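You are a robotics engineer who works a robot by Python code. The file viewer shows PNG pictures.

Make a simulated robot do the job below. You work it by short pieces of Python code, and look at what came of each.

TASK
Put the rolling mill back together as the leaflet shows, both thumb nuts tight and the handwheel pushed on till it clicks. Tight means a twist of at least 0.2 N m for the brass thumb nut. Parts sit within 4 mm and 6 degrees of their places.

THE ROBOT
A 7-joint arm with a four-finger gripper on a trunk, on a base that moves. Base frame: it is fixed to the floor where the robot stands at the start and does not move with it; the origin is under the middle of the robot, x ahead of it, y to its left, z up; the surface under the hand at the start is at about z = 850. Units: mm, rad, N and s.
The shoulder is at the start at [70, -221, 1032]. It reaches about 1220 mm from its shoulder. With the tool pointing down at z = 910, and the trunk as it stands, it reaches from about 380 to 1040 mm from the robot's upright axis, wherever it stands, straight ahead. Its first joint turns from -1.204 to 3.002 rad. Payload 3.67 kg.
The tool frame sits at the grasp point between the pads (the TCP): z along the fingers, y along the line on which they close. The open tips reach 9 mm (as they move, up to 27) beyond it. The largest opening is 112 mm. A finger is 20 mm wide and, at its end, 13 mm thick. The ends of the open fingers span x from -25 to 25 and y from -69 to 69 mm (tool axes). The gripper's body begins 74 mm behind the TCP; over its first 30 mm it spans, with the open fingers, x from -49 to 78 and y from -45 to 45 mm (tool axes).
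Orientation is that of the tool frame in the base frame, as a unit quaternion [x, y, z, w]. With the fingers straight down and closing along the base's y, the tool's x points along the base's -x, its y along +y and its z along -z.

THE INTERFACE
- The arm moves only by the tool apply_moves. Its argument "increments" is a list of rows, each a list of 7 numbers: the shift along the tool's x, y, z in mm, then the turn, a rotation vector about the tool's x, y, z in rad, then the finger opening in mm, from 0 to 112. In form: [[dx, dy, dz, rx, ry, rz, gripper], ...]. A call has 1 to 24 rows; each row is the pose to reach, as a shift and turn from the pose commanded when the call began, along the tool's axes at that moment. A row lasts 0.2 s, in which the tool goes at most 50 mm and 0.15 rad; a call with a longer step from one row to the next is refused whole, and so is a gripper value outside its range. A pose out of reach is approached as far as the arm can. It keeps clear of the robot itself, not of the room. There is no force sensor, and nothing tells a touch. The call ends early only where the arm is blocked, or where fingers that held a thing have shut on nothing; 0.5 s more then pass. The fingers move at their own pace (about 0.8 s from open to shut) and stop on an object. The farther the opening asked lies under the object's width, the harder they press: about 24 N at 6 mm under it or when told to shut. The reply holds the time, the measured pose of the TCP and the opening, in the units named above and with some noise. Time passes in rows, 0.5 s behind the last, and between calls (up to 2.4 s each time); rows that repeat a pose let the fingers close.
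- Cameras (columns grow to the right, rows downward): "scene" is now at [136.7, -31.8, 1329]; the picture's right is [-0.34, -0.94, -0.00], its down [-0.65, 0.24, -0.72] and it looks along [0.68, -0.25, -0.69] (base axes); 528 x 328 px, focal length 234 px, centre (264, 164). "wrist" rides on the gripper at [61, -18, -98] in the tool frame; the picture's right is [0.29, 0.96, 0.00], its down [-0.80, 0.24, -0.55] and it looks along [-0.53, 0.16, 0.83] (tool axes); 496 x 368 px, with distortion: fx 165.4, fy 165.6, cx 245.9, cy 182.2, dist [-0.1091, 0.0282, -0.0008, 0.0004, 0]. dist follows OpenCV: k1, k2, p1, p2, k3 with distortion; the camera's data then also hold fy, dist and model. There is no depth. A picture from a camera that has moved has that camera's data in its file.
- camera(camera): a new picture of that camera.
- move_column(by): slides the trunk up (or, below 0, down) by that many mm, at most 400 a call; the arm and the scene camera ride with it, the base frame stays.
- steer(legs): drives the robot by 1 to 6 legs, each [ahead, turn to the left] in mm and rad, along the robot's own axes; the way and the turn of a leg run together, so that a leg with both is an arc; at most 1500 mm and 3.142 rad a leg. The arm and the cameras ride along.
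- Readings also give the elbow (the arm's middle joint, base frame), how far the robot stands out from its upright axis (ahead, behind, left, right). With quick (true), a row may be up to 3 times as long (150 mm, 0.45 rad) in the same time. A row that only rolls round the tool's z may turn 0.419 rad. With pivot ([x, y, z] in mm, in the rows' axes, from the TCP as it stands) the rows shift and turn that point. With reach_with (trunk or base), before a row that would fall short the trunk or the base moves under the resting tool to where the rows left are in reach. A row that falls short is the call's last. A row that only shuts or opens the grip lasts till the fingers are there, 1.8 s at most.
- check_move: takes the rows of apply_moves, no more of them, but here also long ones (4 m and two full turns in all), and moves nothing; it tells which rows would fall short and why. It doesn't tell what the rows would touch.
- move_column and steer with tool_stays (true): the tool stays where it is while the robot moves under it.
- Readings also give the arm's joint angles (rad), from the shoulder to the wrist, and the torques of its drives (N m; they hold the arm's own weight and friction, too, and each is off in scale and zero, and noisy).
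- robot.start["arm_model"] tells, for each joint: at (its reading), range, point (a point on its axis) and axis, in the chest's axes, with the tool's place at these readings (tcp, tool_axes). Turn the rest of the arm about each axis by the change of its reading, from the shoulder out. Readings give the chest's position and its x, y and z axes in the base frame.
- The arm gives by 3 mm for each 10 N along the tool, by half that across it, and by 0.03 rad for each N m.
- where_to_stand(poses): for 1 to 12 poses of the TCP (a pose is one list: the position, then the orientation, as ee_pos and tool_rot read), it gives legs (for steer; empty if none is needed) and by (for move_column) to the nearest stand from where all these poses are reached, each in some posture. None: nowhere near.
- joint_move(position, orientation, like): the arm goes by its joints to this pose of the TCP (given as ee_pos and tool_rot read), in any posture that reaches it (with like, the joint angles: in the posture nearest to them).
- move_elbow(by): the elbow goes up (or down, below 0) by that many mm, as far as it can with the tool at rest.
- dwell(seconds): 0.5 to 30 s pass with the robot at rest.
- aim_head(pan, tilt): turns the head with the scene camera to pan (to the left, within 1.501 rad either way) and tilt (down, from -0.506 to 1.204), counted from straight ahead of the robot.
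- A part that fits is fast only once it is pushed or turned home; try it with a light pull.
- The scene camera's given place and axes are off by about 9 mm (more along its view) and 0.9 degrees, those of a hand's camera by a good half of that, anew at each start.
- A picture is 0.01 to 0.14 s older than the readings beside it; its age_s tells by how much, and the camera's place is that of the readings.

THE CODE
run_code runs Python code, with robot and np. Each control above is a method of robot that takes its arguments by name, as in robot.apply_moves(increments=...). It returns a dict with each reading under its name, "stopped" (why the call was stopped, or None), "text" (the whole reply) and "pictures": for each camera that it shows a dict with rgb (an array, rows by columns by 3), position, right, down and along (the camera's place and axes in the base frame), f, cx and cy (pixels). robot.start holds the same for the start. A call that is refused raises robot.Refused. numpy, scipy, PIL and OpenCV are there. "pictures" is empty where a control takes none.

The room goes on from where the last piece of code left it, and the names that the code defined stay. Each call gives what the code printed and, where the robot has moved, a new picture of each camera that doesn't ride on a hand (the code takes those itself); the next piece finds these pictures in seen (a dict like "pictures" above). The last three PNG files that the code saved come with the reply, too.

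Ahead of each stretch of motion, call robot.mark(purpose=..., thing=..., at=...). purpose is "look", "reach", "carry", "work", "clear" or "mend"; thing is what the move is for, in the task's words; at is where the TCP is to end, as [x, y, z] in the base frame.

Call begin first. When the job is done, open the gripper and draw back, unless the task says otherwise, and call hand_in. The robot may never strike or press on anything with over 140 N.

Request:
begin()

```text
The code runs in /workdir/runs/start0.
clock: 0.0
ee_pos: [672.3, -297.5, 1159.5]
tool_rot: [-0.001, 1.0, 0.0, 0.0]
opening: 112.1
joint angles: [2.927, 0.049, -0.101, 1.745, -0.028, -1.176, -0.098]
joint torques: [31.19, -4.71, -1.06, -16.74, -0.24, -0.47, -0.27]
elbow: [217.1, -252.5, 1531.4]
trunk travel left (down, up): [-480.0, 360.0]
robot x, y, heading: [-0.4, 0.5, 0.0]
stands out: [724.0, 280.0, 300.0, 375.0]
chest position: [0.1, 0.2, 1031.3]
chest axes: [[1.0, 0.0, -0.0001], [0.0, 1.0, 0.0003], [0.0001, -0.0003, 1.0]]
head pan, tilt: [-0.349, 0.761]
at 0 s; pictures: scene
```

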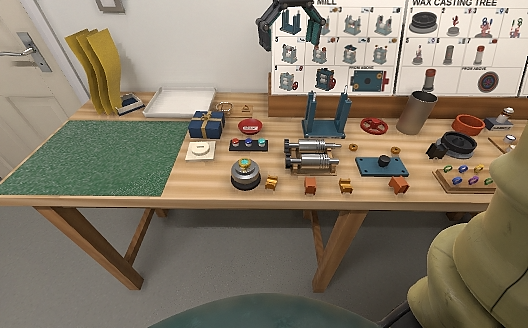

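```python
from PIL import Image
import cv2
print(robot.start.keys())
print(robot.start['text'])
print(robot.start['arm_model'])
s=robot.camera(camera='scene'); w=robot.camera(camera='wrist')
S=s['pictures']['scene']; W=w['pictures']['wrist']
print({k:v for k,v in S.items() if k!='rgb'})
print({k:v for k,v in W.items() if k!='rgb'})
def up(p,name,box=None,k=3):
    im=Image.fromarray(p['rgb'] if isinstance(p,dict) else p)
    if box: im=im.crop(box)
    im=im.resize((int(im.width*k),int(im.height*k)),Image.LANCZOS); im.save(name)
up(S,'a.png',(250,0,420,105),8)
up(S,'b.png',(250,80,440,210),7)
up(W,'c.png',None,3)
```

```text
dict_keys(['stopped', 'text', 'clock', 'ee_pos', 'tool_rot', 'opening', 'joint angles', 'joint torques', 'elbow', 'trunk travel left (down, up)', 'robot x, y, heading', 'stands out', 'chest position', 'chest axes', 'head pan, tilt', 'pictures', 'arm_model'])
clock: 0.0
ee_pos: [672.3, -297.5, 1159.5]
tool_rot: [-0.001, 1.0, 0.0, 0.0]
opening: 112.1
joint angles: [2.927, 0.049, -0.101, 1.745, -0.028, -1.176, -0.098]
joint torques: [31.19, -4.71, -1.06, -16.74, -0.24, -0.47, -0.27]
elbow: [217.1, -252.5, 1531.4]
trunk travel left (down, up): [-480.0, 360.0]
robot x, y, heading: [-0.4, 0.5, 0.0]
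stands out: [724.0, 280.0, 300.0, 375.0]
chest position: [0.1, 0.2, 1031.3]
chest axes: [[1.0, 0.0, -0.0001], [0.0, 1.0, 0.0003], [0.0001, -0.0003, 1.0]]
head pan, tilt: [-0.349, 0.761]
{'at': [2.92657, 0.04887, -0.10053, 1.74603, -0.02862, -1.17653, -0.09774], 'range': [[-1.15192, 2.96706], [-0.40143, 2.56563], [-2.56563, 2.56563], [0.03491, 2.51327], [-2.86234, 2.86234], [-2.00713, 2.00713], [-3.00197, 3.00197]], 'point': [[69.9, -135.8, 0.1], [69.9, -221.1, 0.2], [103.1, -228.7, 152.4], [216.1, -250.1, 499.7], [371.2, -266.3, 474.5], [671.1, -295.8, 349.2], [671.1, -295.9, 294.2]], 'axis': [[0.0, -1.0, 0.0003], [0.977, -0.0001, -0.2133], [0.213, -0.0486, 0.9758], [0.1085, 0.9938, 0.0258], [0.919, -0.0903, -0.3837], [-0.0976, -0.9952, 0.0006], [0.0003, -0.0006, -1.0]], 'slides': [False, False, False, False, False, False, False], 'tcp': [671.2, -296.0, 127.7], 'tool_axes': [[-1.0, 0.0, -0.0003], [0.0, 1.0, -0.0006], [0.0003, -0.0006, -1.0]]}
{'position': array([ 136.7,  -31.8, 1329. ]), 'right': array([-3.413e-01, -9.400e-01, -3.000e-04]), 'down': array([-0.6484,  0.2356, -0.7239]), 'along': array([ 0.6805, -0.2469, -0.6899]), 'f': 234.3, 'cx': 264.0, 'cy': 164.0, 'age_s': 0.028}
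{'position': array([ 610.6, -315.1, 1258.2]), 'right': array([-2.886e-01,  9.574e-01,  7.000e-04]), 'down': array([0.797 , 0.2398, 0.5543]), 'along': array([ 0.5306,  0.1605, -0.8323]), 'f': 165.4, 'cx': 245.9, 'cy': 182.2, 'fy': 165.6, 'dist': array([-0.1091,  0.0282, -0.0008,  0.0004,  0.    ]), 'model': 'radial', 'age_s': 0.033}
at 0 s; pictures: a.png, b.png, c.png
```

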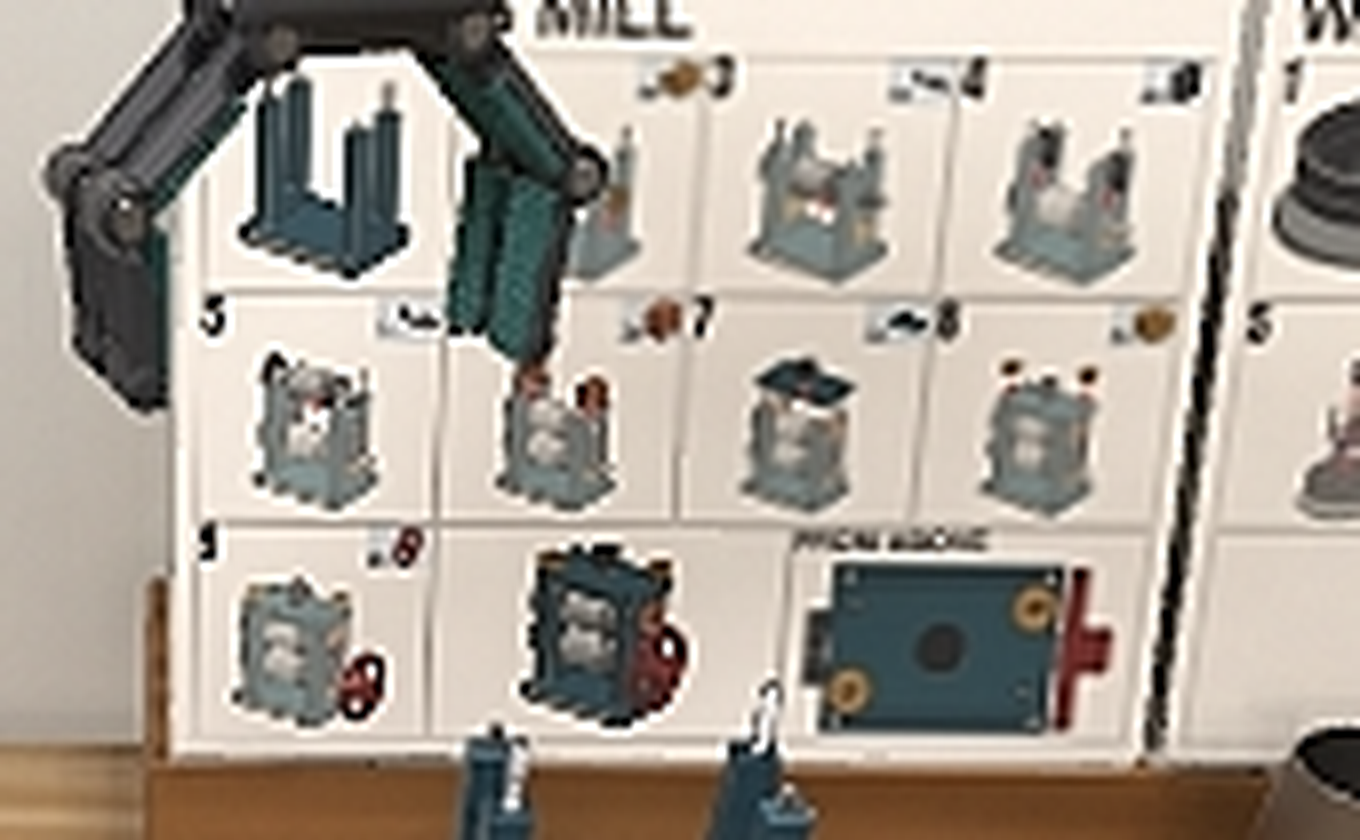

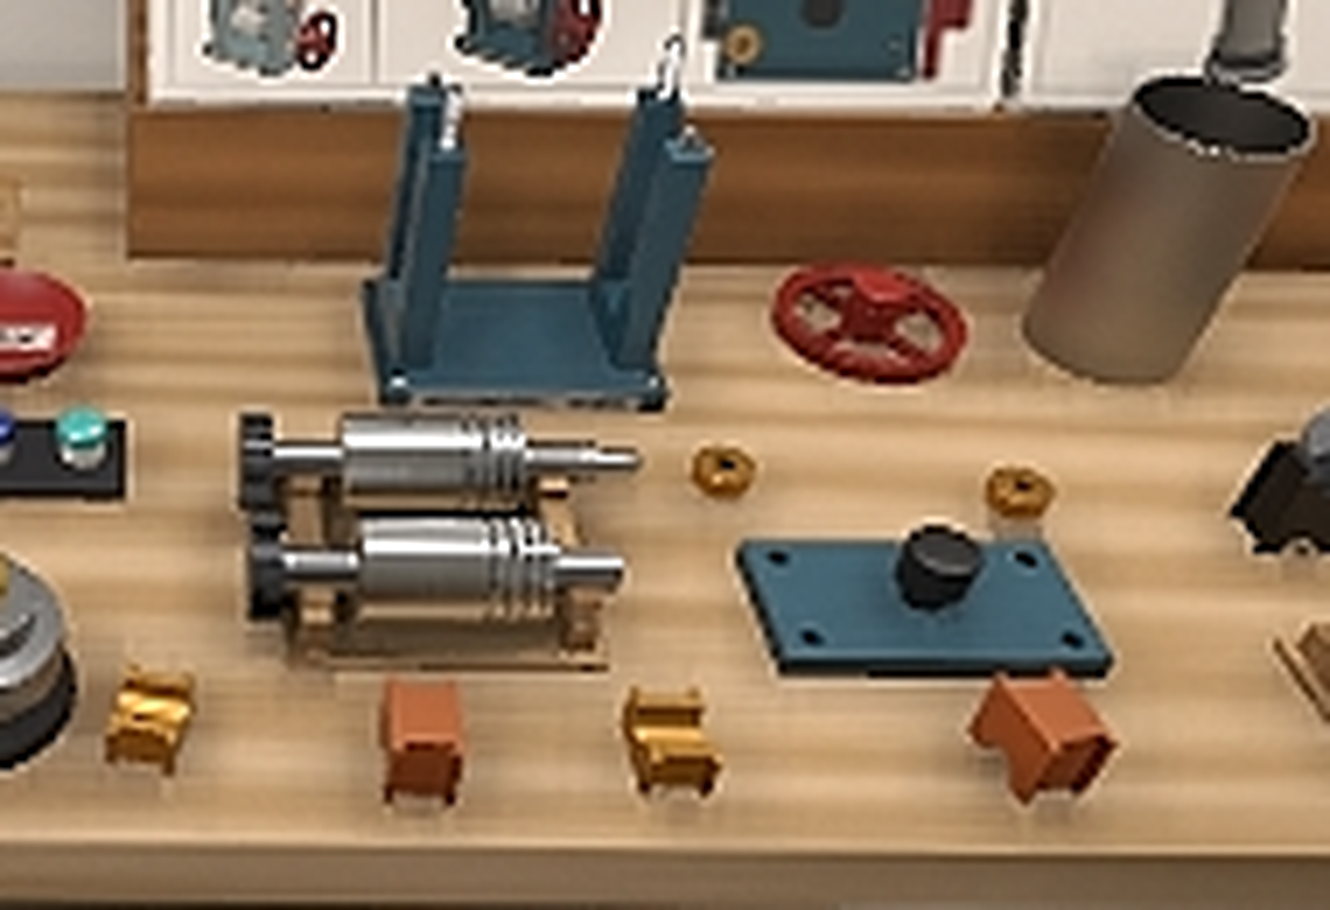

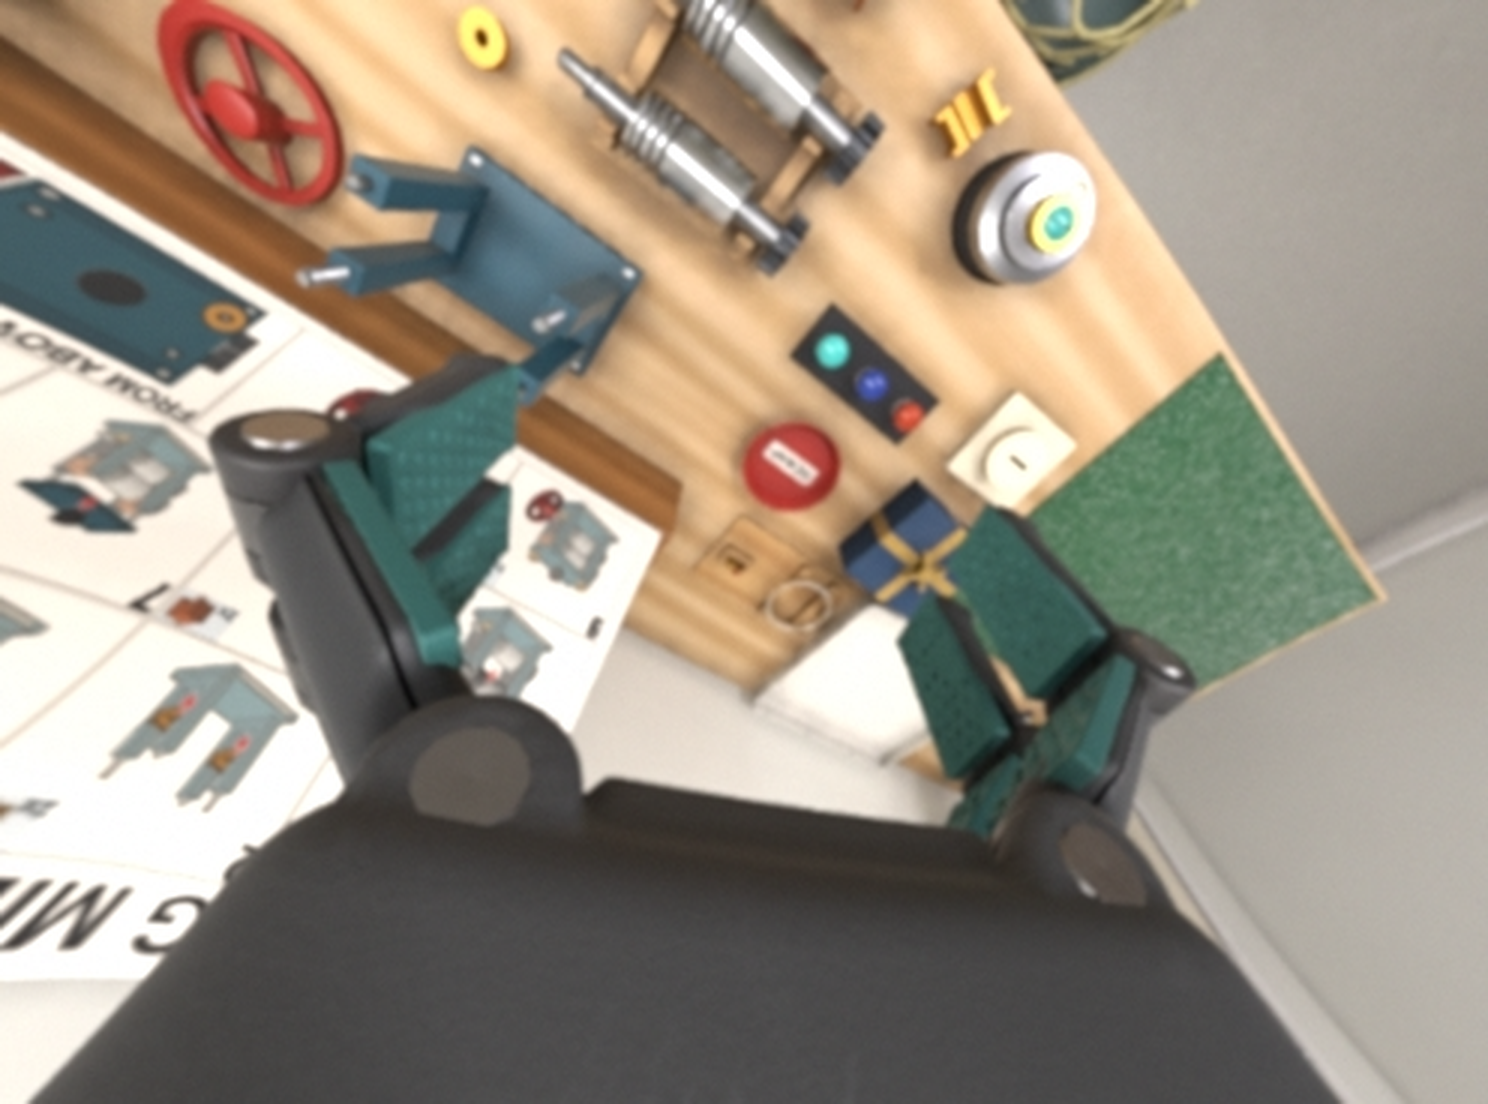

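```python
def grab(cam,n=6):
    ps=[robot.camera(camera=cam) for _ in range(n)]
    p=dict(ps[-1]['pictures'][cam]); 
    p['rgb']=np.clip(np.mean([q['pictures'][cam]['rgb'].astype(float) for q in ps],0)+.5,0,255).astype(np.uint8)
    for k in ['position','right','down','along']:
        p[k]=np.mean([q['pictures'][cam][k] for q in ps],0)
    return p,ps[-1]
S0,r=grab('scene',8); print(r['text'])
W0,r=grab('wrist',8); print(r['text'])
up(S0,'a.png',None,3)
up(S0,'b.png',(400,80,528,230),8)
up(np.rot90(W0['rgb'][40:340,0:240],2).copy(),'c.png',None,5)
```

```text
taken
taken
at 0 s; pictures: a.png, b.png, c.png
```

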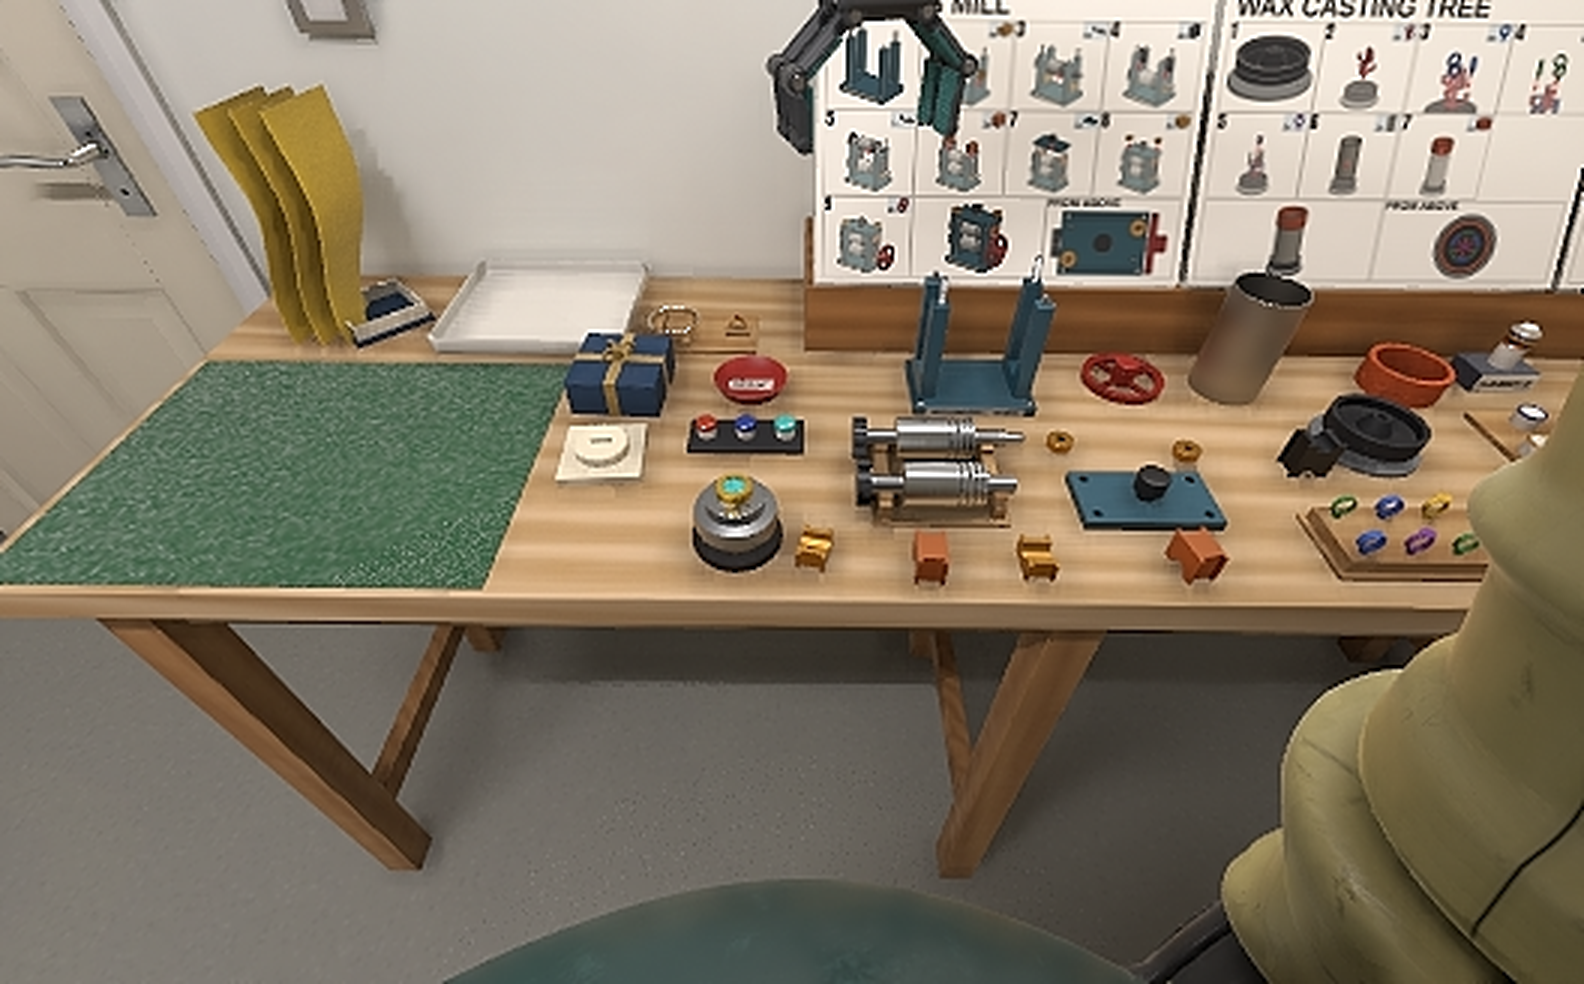

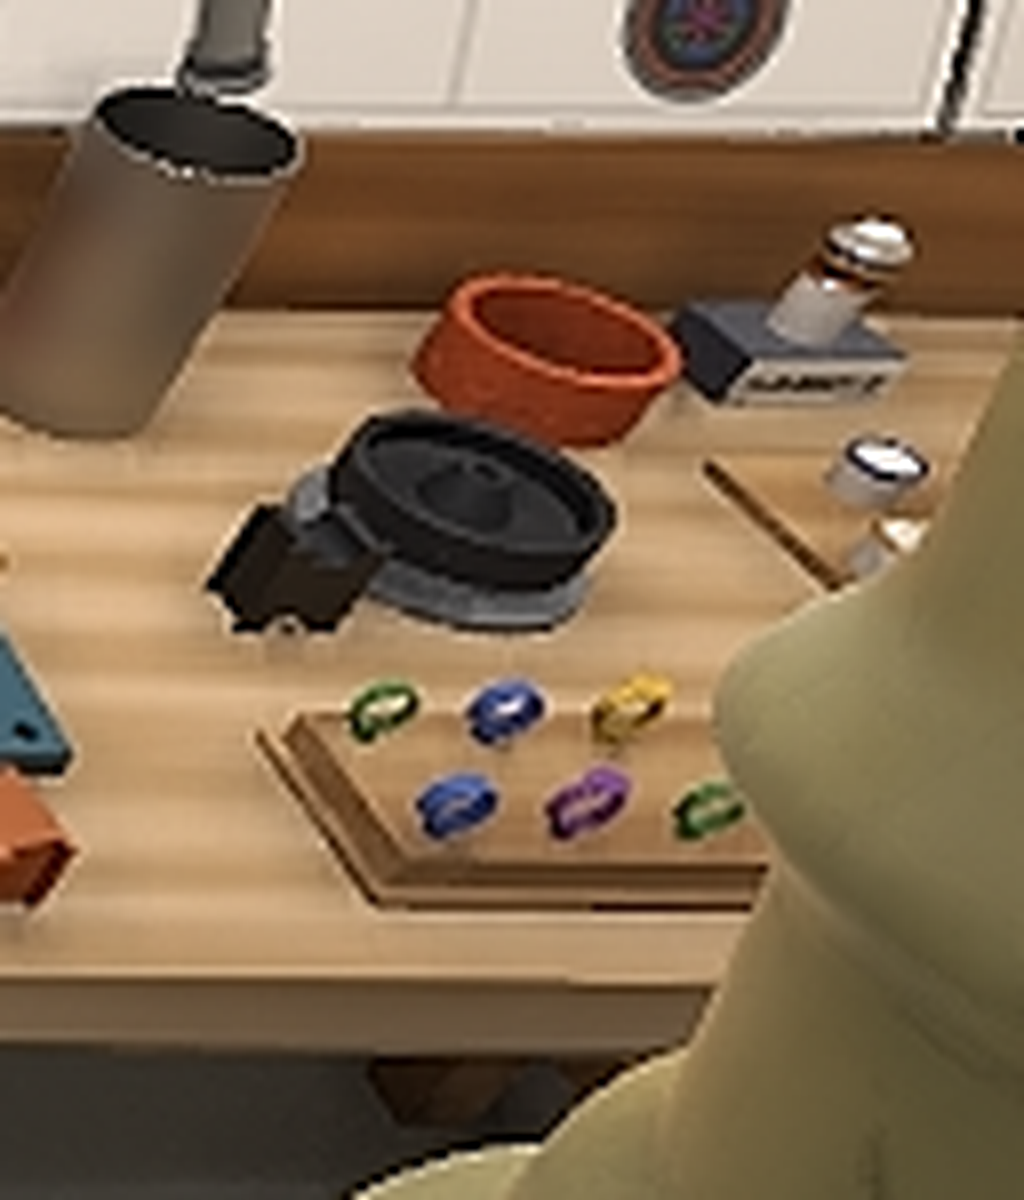

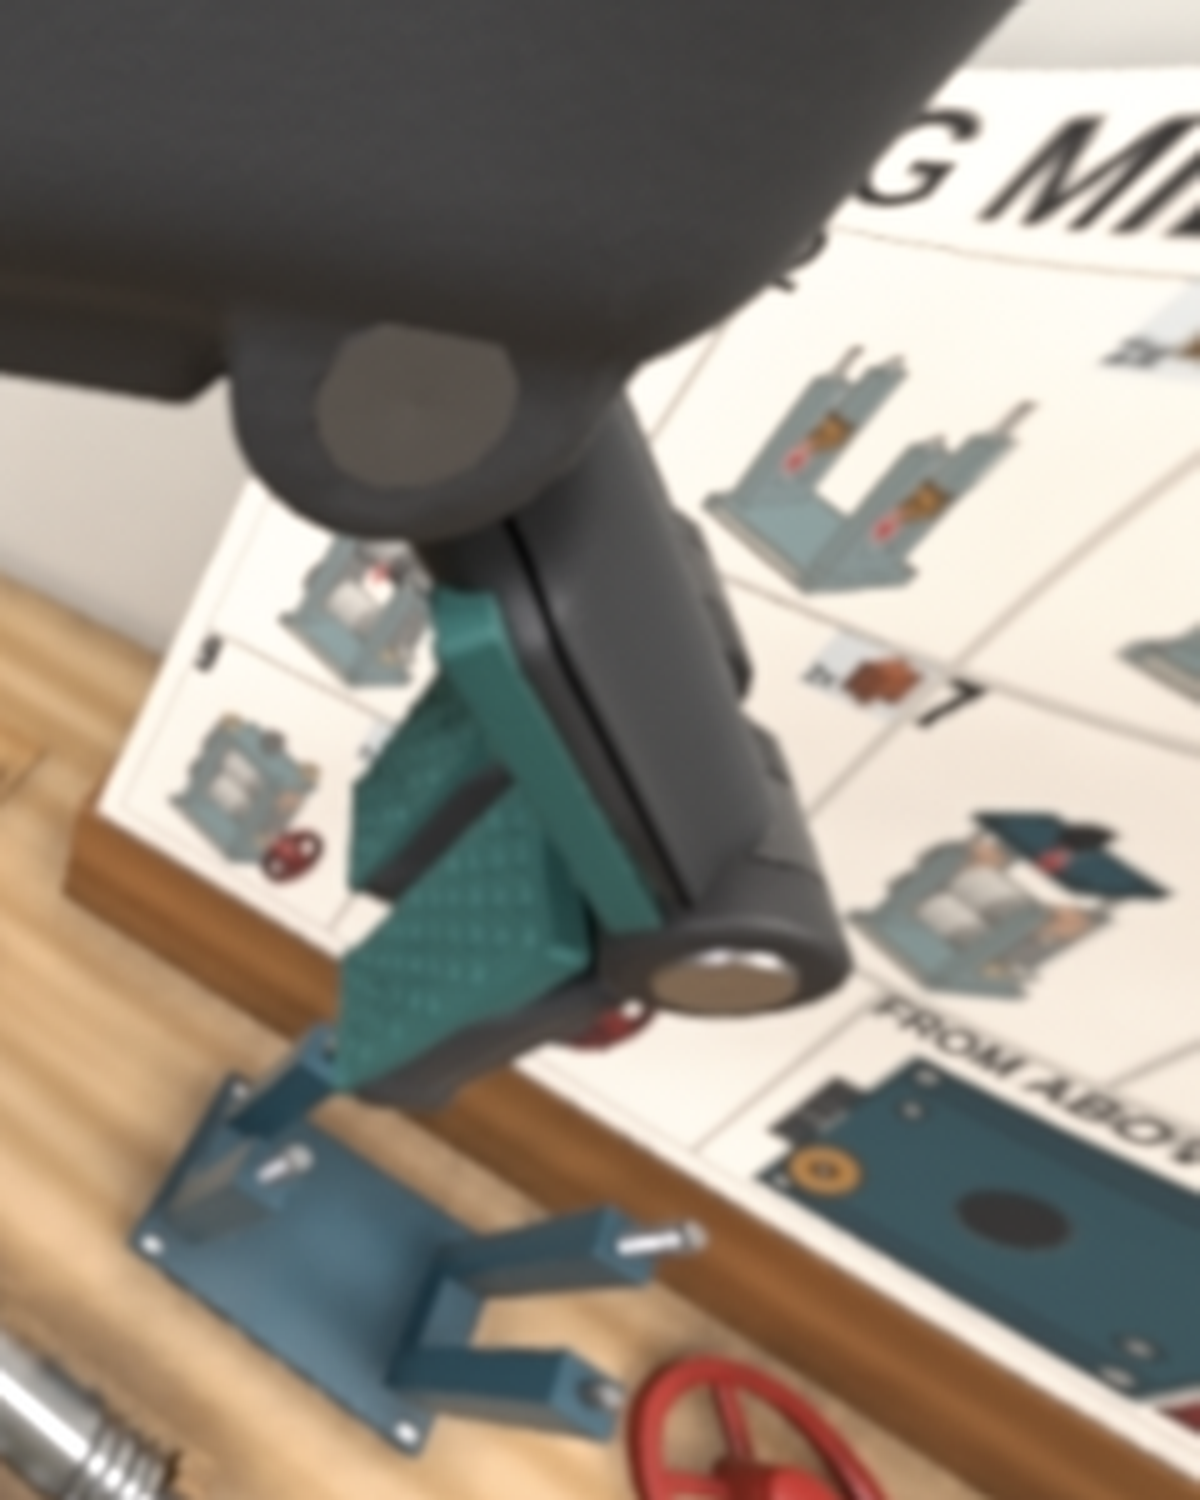

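```python
from scipy.spatial.transform import Rotation as Rot
np.set_printoptions(precision=2,suppress=True,linewidth=160)
def camR(p):
    R=np.array([p['right'],p['down'],p['along']]).T
    U,_,Vt=np.linalg.svd(R); return U@Vt
def Kmat(p): return np.array([[p['f'],0,p['cx']],[0,p.get('fy',p['f']),p['cy']],[0,0,1.]])
def ray(p,uv):
    d=np.array(p.get('dist',np.zeros(5)),float)
    x=cv2.undistortPointsIter(np.array([[uv]],float),Kmat(p),d,None,None,(cv2.TERM_CRITERIA_COUNT|cv2.TERM_CRITERIA_EPS,100,1e-9))[0,0]
    v=camR(p)@np.array([x[0],x[1],1.]); return v/np.linalg.norm(v)
def onz(p,uv,z):
    v=ray(p,uv); o=np.array(p['position']); return o+v*(z-o[2])/v[2]
def proj(p,X):
    X=np.atleast_2d(np.array(X,float)); c=(X-p['position'])@camR(p)
    x=c[:,0]/c[:,2]; y=c[:,1]/c[:,2]
    k1,k2,p1,p2,k3=p.get('dist',np.zeros(5)); r2=x*x+y*y; g=1+k1*r2+k2*r2*r2+k3*r2**3
    xd=x*g+2*p1*x*y+p2*(r2+2*x*x); yd=y*g+p1*(r2+2*y*y)+2*p2*x*y
    return np.stack([p['f']*xd+p['cx'],p.get('fy',p['f'])*yd+p['cy']],1)
def tri(obs):
    A=np.zeros((3,3));b=np.zeros(3)
    for p,uv in obs:
        v=ray(p,uv);M=np.eye(3)-np.outer(v,v);A+=M;b+=M@p['position']
    X=np.linalg.solve(A,b)
    return X,[float(np.linalg.norm(proj(p,X)[0]-uv)) for p,uv in obs]
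for n,uv in dict(edgeL=(10,196),edgeR=(480,202.5),g1=(271,186),o1=(310,190),g2=(346,189),o2=(398,189),dark=(434,156),frameFL=(304,138),frameFR=(345,138.5),board1=(268.5,116.5),board2=(440,118.5)).items():
    print(n,onz(S0,uv,850))
print(tri([(S0,(250+675/7,80+38/7)),(W0,(303/3,277/3))]))
print(tri([(S0,(250+399/7,80+383/7)),(W0,(629/3,272/3))]))
print(tri([(S0,(250+651/7,80+385/7)),(W0,(475/3,159/3))]))
print(tri([(S0,(250+725/7,80+463/7)),(W0,(482/3,37/3))]))
```

```text
edgeL [721.07 456.81 850.  ]
edgeR [ 290.23 -668.05  850.  ]
g1 [ 521.88 -191.6   850.  ]
o1 [ 473.47 -283.82  850.  ]
g2 [ 443.79 -375.62  850.  ]
o2 [ 396.49 -505.82  850.  ]
dark [ 464.27 -706.3   850.  ]
frameFL [ 682.17 -372.42  850.  ]
frameFR [ 632.86 -500.05  850.  ]
board1 [ 847.   -307.58  850.  ]
board2 [ 616.18 -902.36  850.  ]
(array([ 680.61, -496.61, 1017.82]), [1.9232163911673825, 5.080513169196496])
(array([ 659.22, -374.21,  878.95]), [1.840028294034872, 3.007996226766747])
(array([ 618.85, -481.84,  880.6 ]), [1.9897975834945776, 3.8567964530211682])
(array([ 558.89, -479.06,  881.94]), [2.2253963702428794, 5.076518755019114])
at 0 s; pictures: none, as the robot has not moved
```

```python
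TH=-0.366
def Rz(a): return Rot.from_rotvec([0,0,a]).as_matrix()
def Ry(a): return Rot.from_rotvec([0,a,0]).as_matrix()
def Rx(a): return Rot.from_rotvec([a,0,0]).as_matrix()
RT=Rz(TH)
def B(t): return np.asarray(t,float)@RT.T
def T(b): return np.asarray(b,float)@RT
def warp(p,P,shape):
    uv=proj(p,P).astype(np.float32)
    c=(P-p['position'])@camR(p); bad=(c[:,2]<1)|(np.hypot(c[:,0],c[:,1])>2.3*c[:,2]); uv[bad]=-10
    return cv2.remap(p['rgb'],uv[:,0].reshape(shape),uv[:,1].reshape(shape),cv2.INTER_CUBIC)
def top(p,z,xr,yr,k,name=None,grid=50):
    xs=np.arange(xr[1],xr[0],-1/k); ys=np.arange(yr[1],yr[0],-1/k)
    X,Y=np.meshgrid(xs,ys,indexing='ij')
    im=warp(p,B(np.stack([X.ravel(),Y.ravel(),np.full(X.size,z)],1)),X.shape)
    if grid:
        ov=im.copy()
        for x in np.arange(np.ceil(xr[0]/grid)*grid,xr[1],grid):
            r=int(round((xr[1]-x)*k)); cv2.line(ov,(0,r),(im.shape[1],r),(0,255,255),1); cv2.putText(im,str(int(x)),(2,r-2),0,.45,(255,0,255),1);cv2.putText(ov,str(int(x)),(2,r-2),0,.45,(255,0,255),1)
        for y in np.arange(np.ceil(yr[0]/grid)*grid,yr[1],grid):
            c=int(round((yr[1]-y)*k)); cv2.line(ov,(c,0),(c,im.shape[0]),(0,255,255),1); cv2.putText(im,str(int(y)),(c+2,12),0,.45,(255,0,255),1);cv2.putText(ov,str(int(y)),(c+2,12),0,.45,(255,0,255),1)
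        im=cv2.addWeighted(im,.7,ov,.3,0)
    if name: Image.fromarray(im).save(name)
    return im
def front(p,x,yr,zr,k,name=None):
    zs=np.arange(zr[1],zr[0],-1/k); ys=np.arange(yr[1],yr[0],-1/k)
    Z,Y=np.meshgrid(zs,ys,indexing='ij')
    im=warp(p,B(np.stack([np.full(Z.size,x),Y.ravel(),Z.ravel()],1)),Z.shape)
    if name: Image.fromarray(im).save(name)
    return im
top(S0,850,(480,950),(-850,200),1.5,'a.png')
top(W0,850,(480,950),(-500,200),2,'b.png')
front(S0,895,(-480,40),(900,1330),3,'c.png')
print(T(robot.start['ee_pos']),T(S0['position']),T([847,-307.6,850]),T([616.18,-902.36,850]))
```

```text
[ 734.24  -37.19 1159.5 ] [ 139.03   19.23 1329.  ] [900.98  15.9  850.  ] [ 898.31 -622.07  850.  ]
at 0 s; pictures: a.png, b.png, c.png
```

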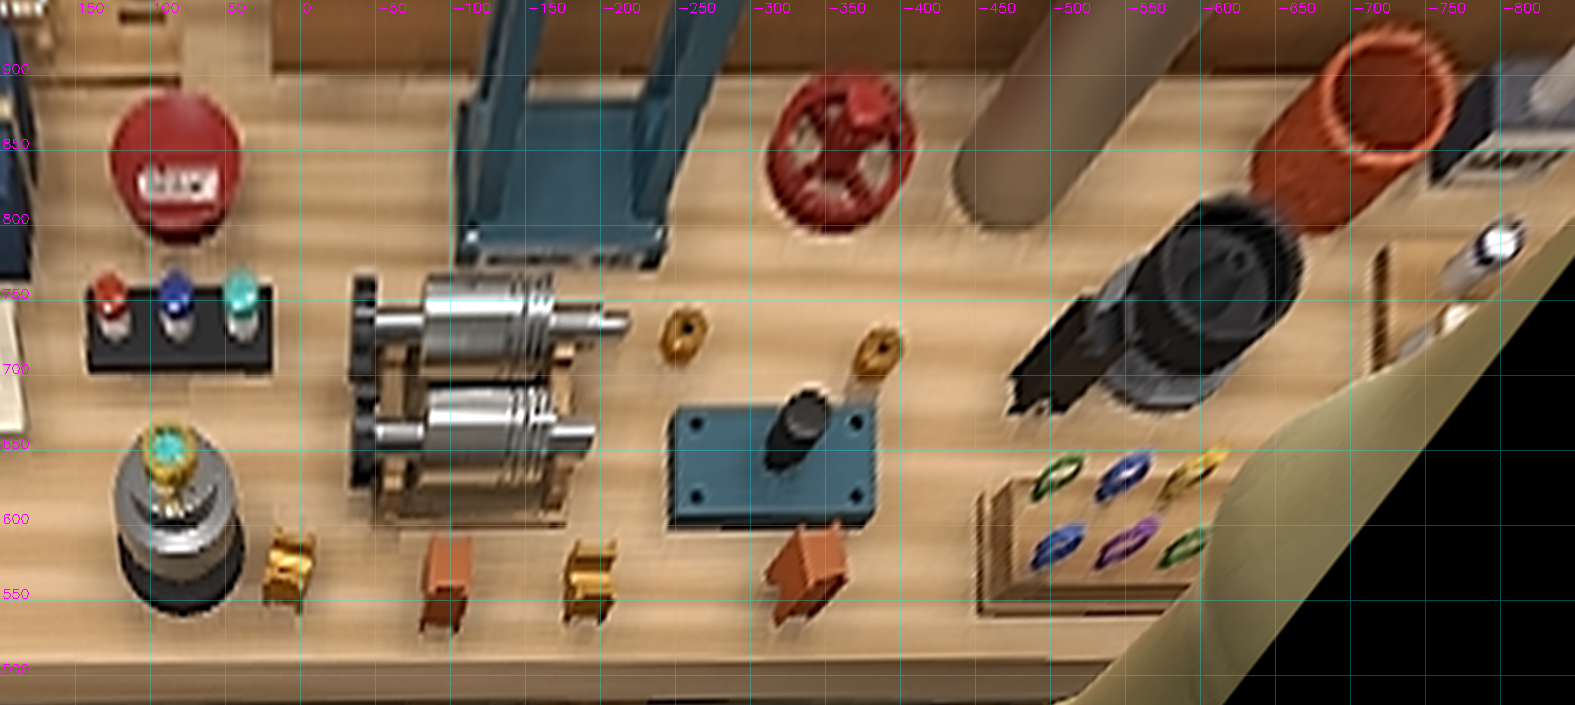

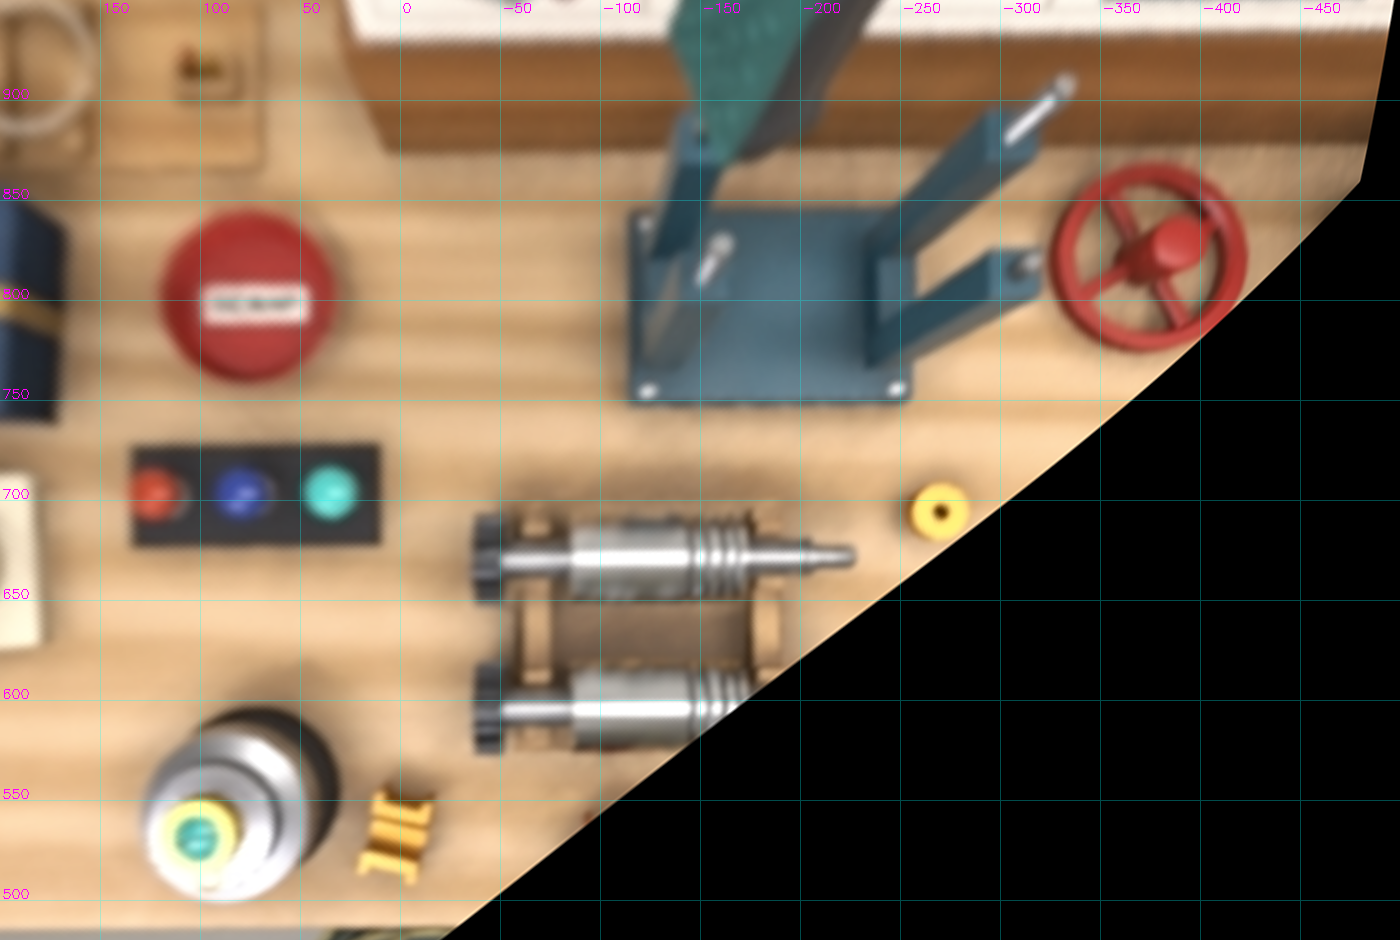

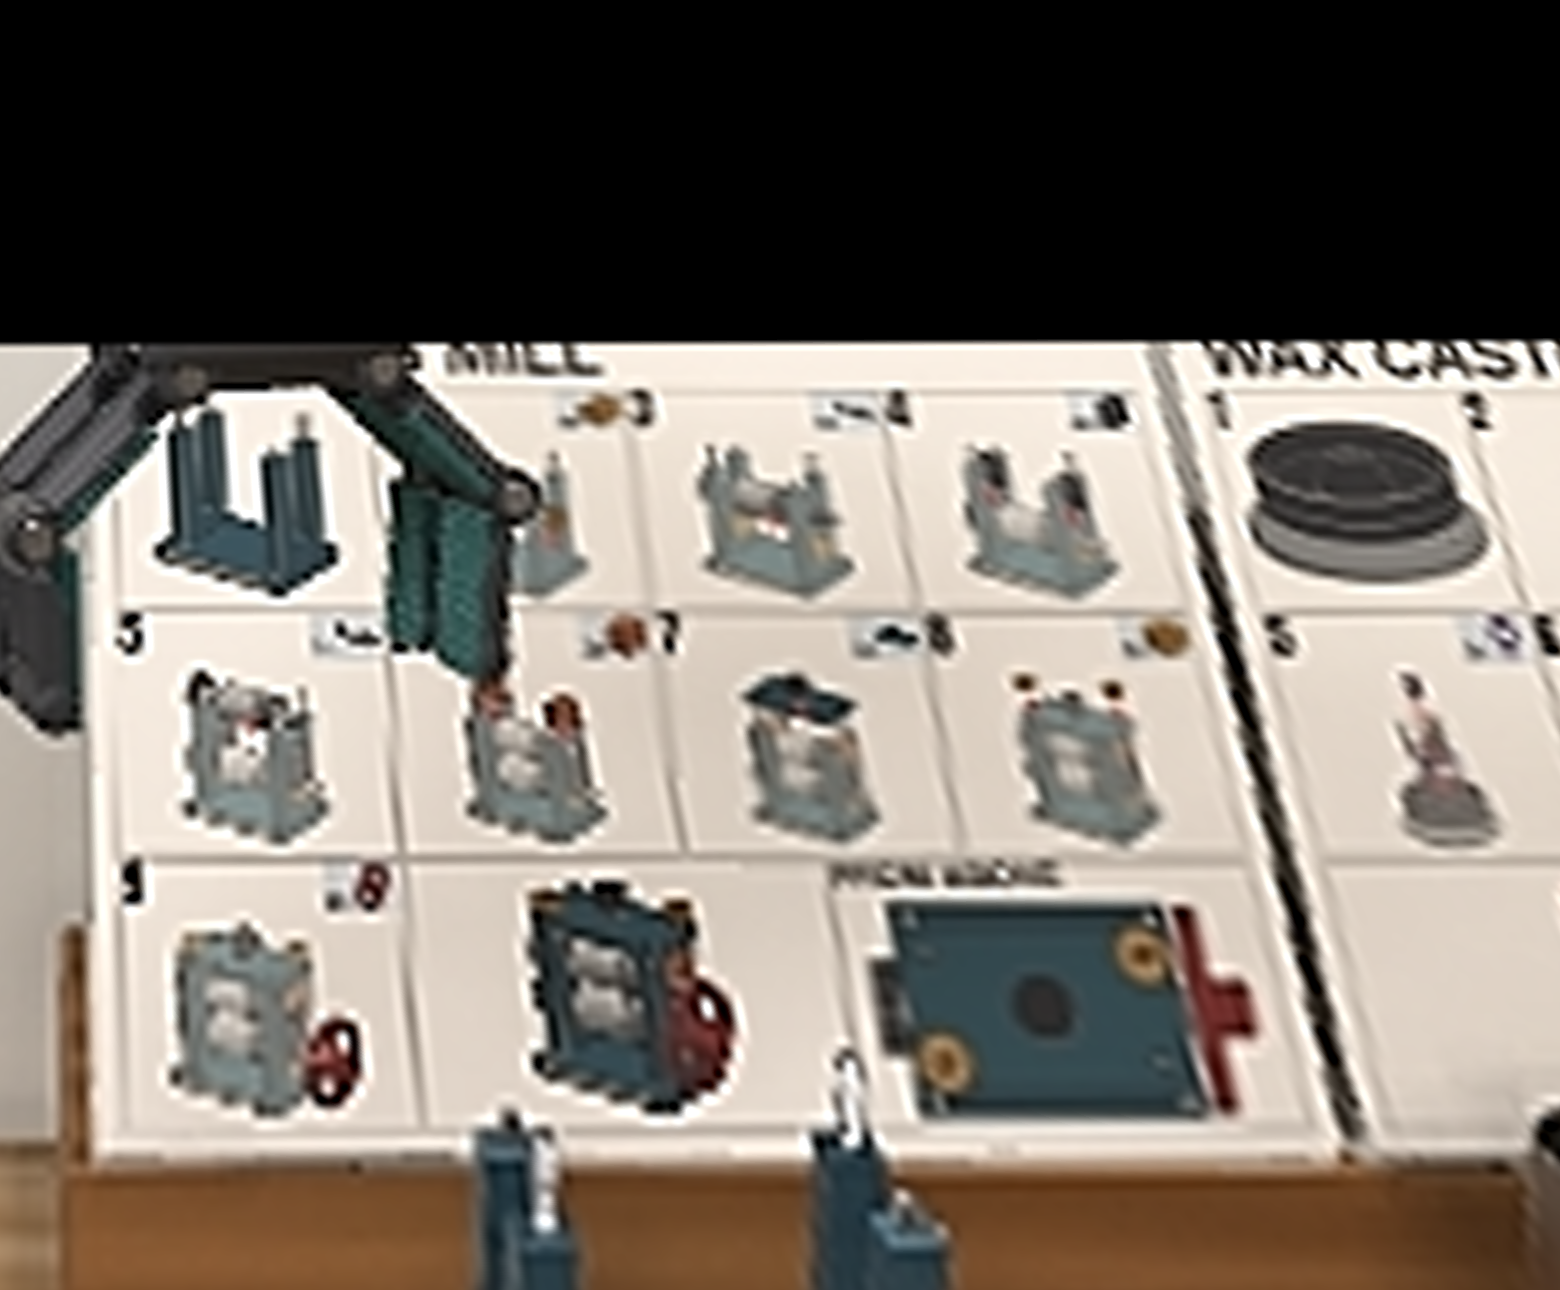

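```python
for i in range(4):
    r=robot.camera(camera='wrist'); p=r['pictures']['wrist']; print(list(r.keys()),p['position'],p['along']*1000,p['right']*1000)
print([m for m in dir(robot) if not m.startswith('_')])
R0=np.diag([-1.,1,-1])
def ori(yaw=0,pitch=0,roll=0):
    # table-frame orientation; pitch>0: fingers point forward; roll>0: fingers point to the left
    return Rz(yaw)@Rx(roll)@Ry(-pitch)@R0
class St: pass
st=St(); st.p=T(robot.start['ee_pos']); st.R=RT.T@Rot.from_quat(robot.start['tool_rot']).as_matrix(); st.g=112.
def row(p,R,g,p0=None,Rr=None):
    p0=st.p if p0 is None else p0; Rr=st.R if Rr is None else Rr
    return [*map(float,Rr.T@(np.array(p,float)-p0)),*map(float,Rot.from_matrix(Rr.T@R).as_rotvec()),float(g)]
def chk(*poses):
    print(robot.check_move(increments=[row(p,R,80) for p,R in poses])['text'])
chk(((730,-300,1150),ori(-0.2,0.35)),((540,-190,950),ori()),((540,-190,880),ori()),((797,-130,1050),ori()),((797,-130,950),ori()),((670,-130,900),ori(1.57)),((797,-180,1050),ori(1.57)),((797,-290,920),ori(1.57,0.8)),((797,-290,920),ori(1.57,1.57)))
```

```text
['stopped', 'text', 'taken', 'pictures'] [ 610.6 -315.1 1258.2] [ 530.6  160.5 -832.3] [-288.6  957.4    0.7]
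['stopped', 'text', 'taken', 'pictures'] [ 610.6 -315.1 1258.2] [ 530.6  160.5 -832.3] [-288.6  957.4    0.7]
['stopped', 'text', 'taken', 'pictures'] [ 610.6 -315.1 1258.2] [ 530.6  160.5 -832.3] [-288.6  957.4    0.7]
['stopped', 'text', 'taken', 'pictures'] [ 610.6 -315.1 1258.2] [ 530.6  160.5 -832.3] [-288.6  957.4    0.7]
['Refused', 'start']
every row is in reach
at 0 s; pictures: scene
```

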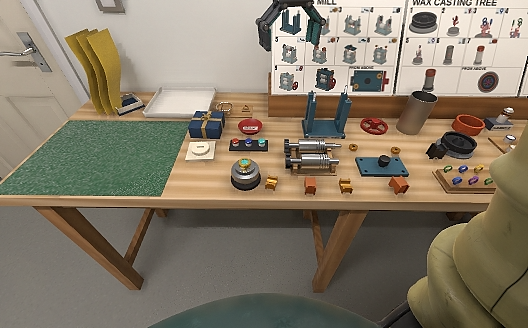

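```python
for a,b in [((250+703/8-.5,318/8-.5),(145/3-.5,600/3-.5)),((250+540/8-.5,38/8-.5),(128/3-.5,888/3-.5)),((250+205/8-.5,545/8-.5),(594/3-.5,627/3-.5)),((250+940/8-.5,648/8-.5),(112/3-.5,287/3-.5)),((250+128/7-.5,80+257/7-.5),(681/3-.5,484/3-.5))]:
    X,e=tri([(S0,a),(W0,b)]); print(T(X),e)
```

```text
[ 937.2  -197.89 1109.8 ] [1.5226434032072573, 5.072802585018211]
[ 907.17 -116.33 1204.78] [1.778736159208076, 9.197331051847652]
[ 915.82   -9.71 1023.63] [2.1112467035699503, 3.5258879743081195]
[ 882.52 -305.39 1003.35] [1.6096603675442576, 5.981444662184633]
[868.59  10.68 868.37] [2.3314531131291836, 3.217813011194639]
at 0 s; pictures: none, as the robot has not moved
```

```python
from scipy.spatial.transform import Slerp
from scipy.ndimage import gaussian_filter1d
LOG=[]; V={}
def meas(r): return T(r['ee_pos']), RT.T@Rot.from_quat(r['tool_rot']).as_matrix()
def plan(wps,v=38,w=0.125,blend=18,wz=0.25,ease=True):
    # wps: list of (p,R,g); rounded polyline with eased speed
    P=[st.p]+[np.array(a[0],float) for a in wps]; Rs=[st.R]+[a[1] for a in wps]; G=[st.g]+[a[2] for a in wps]
    d=[]
    for i in range(len(wps)):
        rv=Rot.from_matrix(Rs[i].T@Rs[i+1]).as_rotvec()
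        d.append(max(np.linalg.norm(P[i+1]-P[i])/v,np.linalg.norm(rv)/w,1e-3))
    s=np.r_[0,np.cumsum(d)]; L=s[-1]
    N=800; ss=np.linspace(0,L,N)
    Pd=np.stack([np.interp(ss,s,np.array(P)[:,k]) for k in range(3)],1)
    if len(wps)>1 and blend>0:
        sig=blend/v/L*N/2; m=int(4*sig)+1; m=min(m,N-1)
        ext=np.r_[2*Pd[0]-Pd[m:0:-1],Pd,2*Pd[-1]-Pd[-2:-m-2:-1]]
        Pd=gaussian_filter1d(ext,sig,axis=0)[m:m+N]
    sl=Slerp(s,Rot.from_matrix(Rs))
    n=int(np.ceil(L+(1 if ease and L>1.2 else 0)-1e-6)); n=max(n,1)
    wt=np.ones(n)
    if ease and L>1.2: wt[0]=.5; wt[-1]=.5
    t=np.clip(np.cumsum(wt)/wt.sum()*L,0,L)
    return [(np.array([np.interp(x,ss,Pd[:,k]) for k in range(3)]),sl([x]).as_matrix()[0],G[min(np.searchsorted(s,x-1e-9),len(G)-1)]) for x in t]
def report(r):
    p,R=meas(r); st.last=r; st.mp=p; st.mR=R
    e=Rot.from_matrix(R@st.R.T).as_rotvec()
    print('t',r['clock'],'cmd',st.p,'err',p-st.p,'rot mrad',(e*1000).round(0),'open',r['opening'],'stopped',r['stopped'])
    print('   q',r['joint angles'],'tau',r['joint torques'],'chest z',r['chest position'][2])
    LOG.append((st.p.copy(),st.R.copy(),st.g,{k:v for k,v in r.items() if k!='pictures'}))
def run(poses,**kw):
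    for i in range(0,len(poses),24):
        ch=poses[i:i+24]
        r=robot.apply_moves(increments=[row(*a) for a in ch],**kw)
        st.p,st.R,st.g=np.array(ch[-1][0],float),ch[-1][1],ch[-1][2]
        report(r)
        if r['stopped']:
            print(r['text']); st.p,st.R=meas(r); raise RuntimeError('stopped')
    return r
def go(*wps,**kw): return run(plan(list(wps),**kw))
def mark(purpose,thing,p): robot.mark(purpose=purpose,thing=thing,at=[float(x) for x in B(p)])
def snap(name,n=5):
    p,_=grab('wrist',n); p['tp']=st.mp.copy(); p['tR']=st.mR.copy(); p['cp']=st.p.copy(); p['cR']=st.R.copy(); p['open']=st.last['opening']; p['q']=st.last['joint angles']; V[name]=p; return p
st.last=robot.start; st.mp,st.mR=meas(robot.start); snap('w0')
mark('look','leaflet and the second dark block',(770,-320,1150))
r=go(((770,-320,1150),ori(-0.29,0.35),112))
print(r['text'])
p=snap('w1',8); up(np.rot90(p['rgb'],2).copy(),'a.png',None,3)
top(p,860,(480,950),(-950,100),1.5,'b.png')
```

```text
t 2.9 cmd [ 770. -320. 1150.] err [-1.29  1.19 -3.2 ] rot mrad [-1. -2. -2.] open 112.1 stopped None
   q [2.883, -0.084, -0.735, 1.883, 0.337, -0.785, -0.206] tau [24.99, -10.56, -5.46, -16.73, -0.09, 0.06, -0.3] chest z 1031.0
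clock: 2.9
ee_pos: [603.7, -572.8, 1146.8]
tool_rot: [0.318, 0.932, -0.057, 0.166]
opening: 112.1
joint angles: [2.883, -0.084, -0.735, 1.883, 0.337, -0.785, -0.206]
joint torques: [24.99, -10.56, -5.46, -16.73, -0.09, 0.06, -0.3]
elbow: [228.4, -203.0, 1528.8]
joints allow a turn about the tool's z of: [1.222, -2.967]
trunk travel left (down, up): [-480.0, 360.0]
robot x, y, heading: [-0.4, 0.5, 0.0]
stands out: [666.0, 280.0, 300.0, 643.0]
chest position: [0.1, 0.1, 1031.0]
chest axes: [[1.0, 0.0, -0.0001], [0.0, 1.0, 0.0004], [0.0001, -0.0004, 1.0]]
head pan, tilt: [-0.349, 0.761]
at 3 s; pictures: scene, a.png, b.png
```

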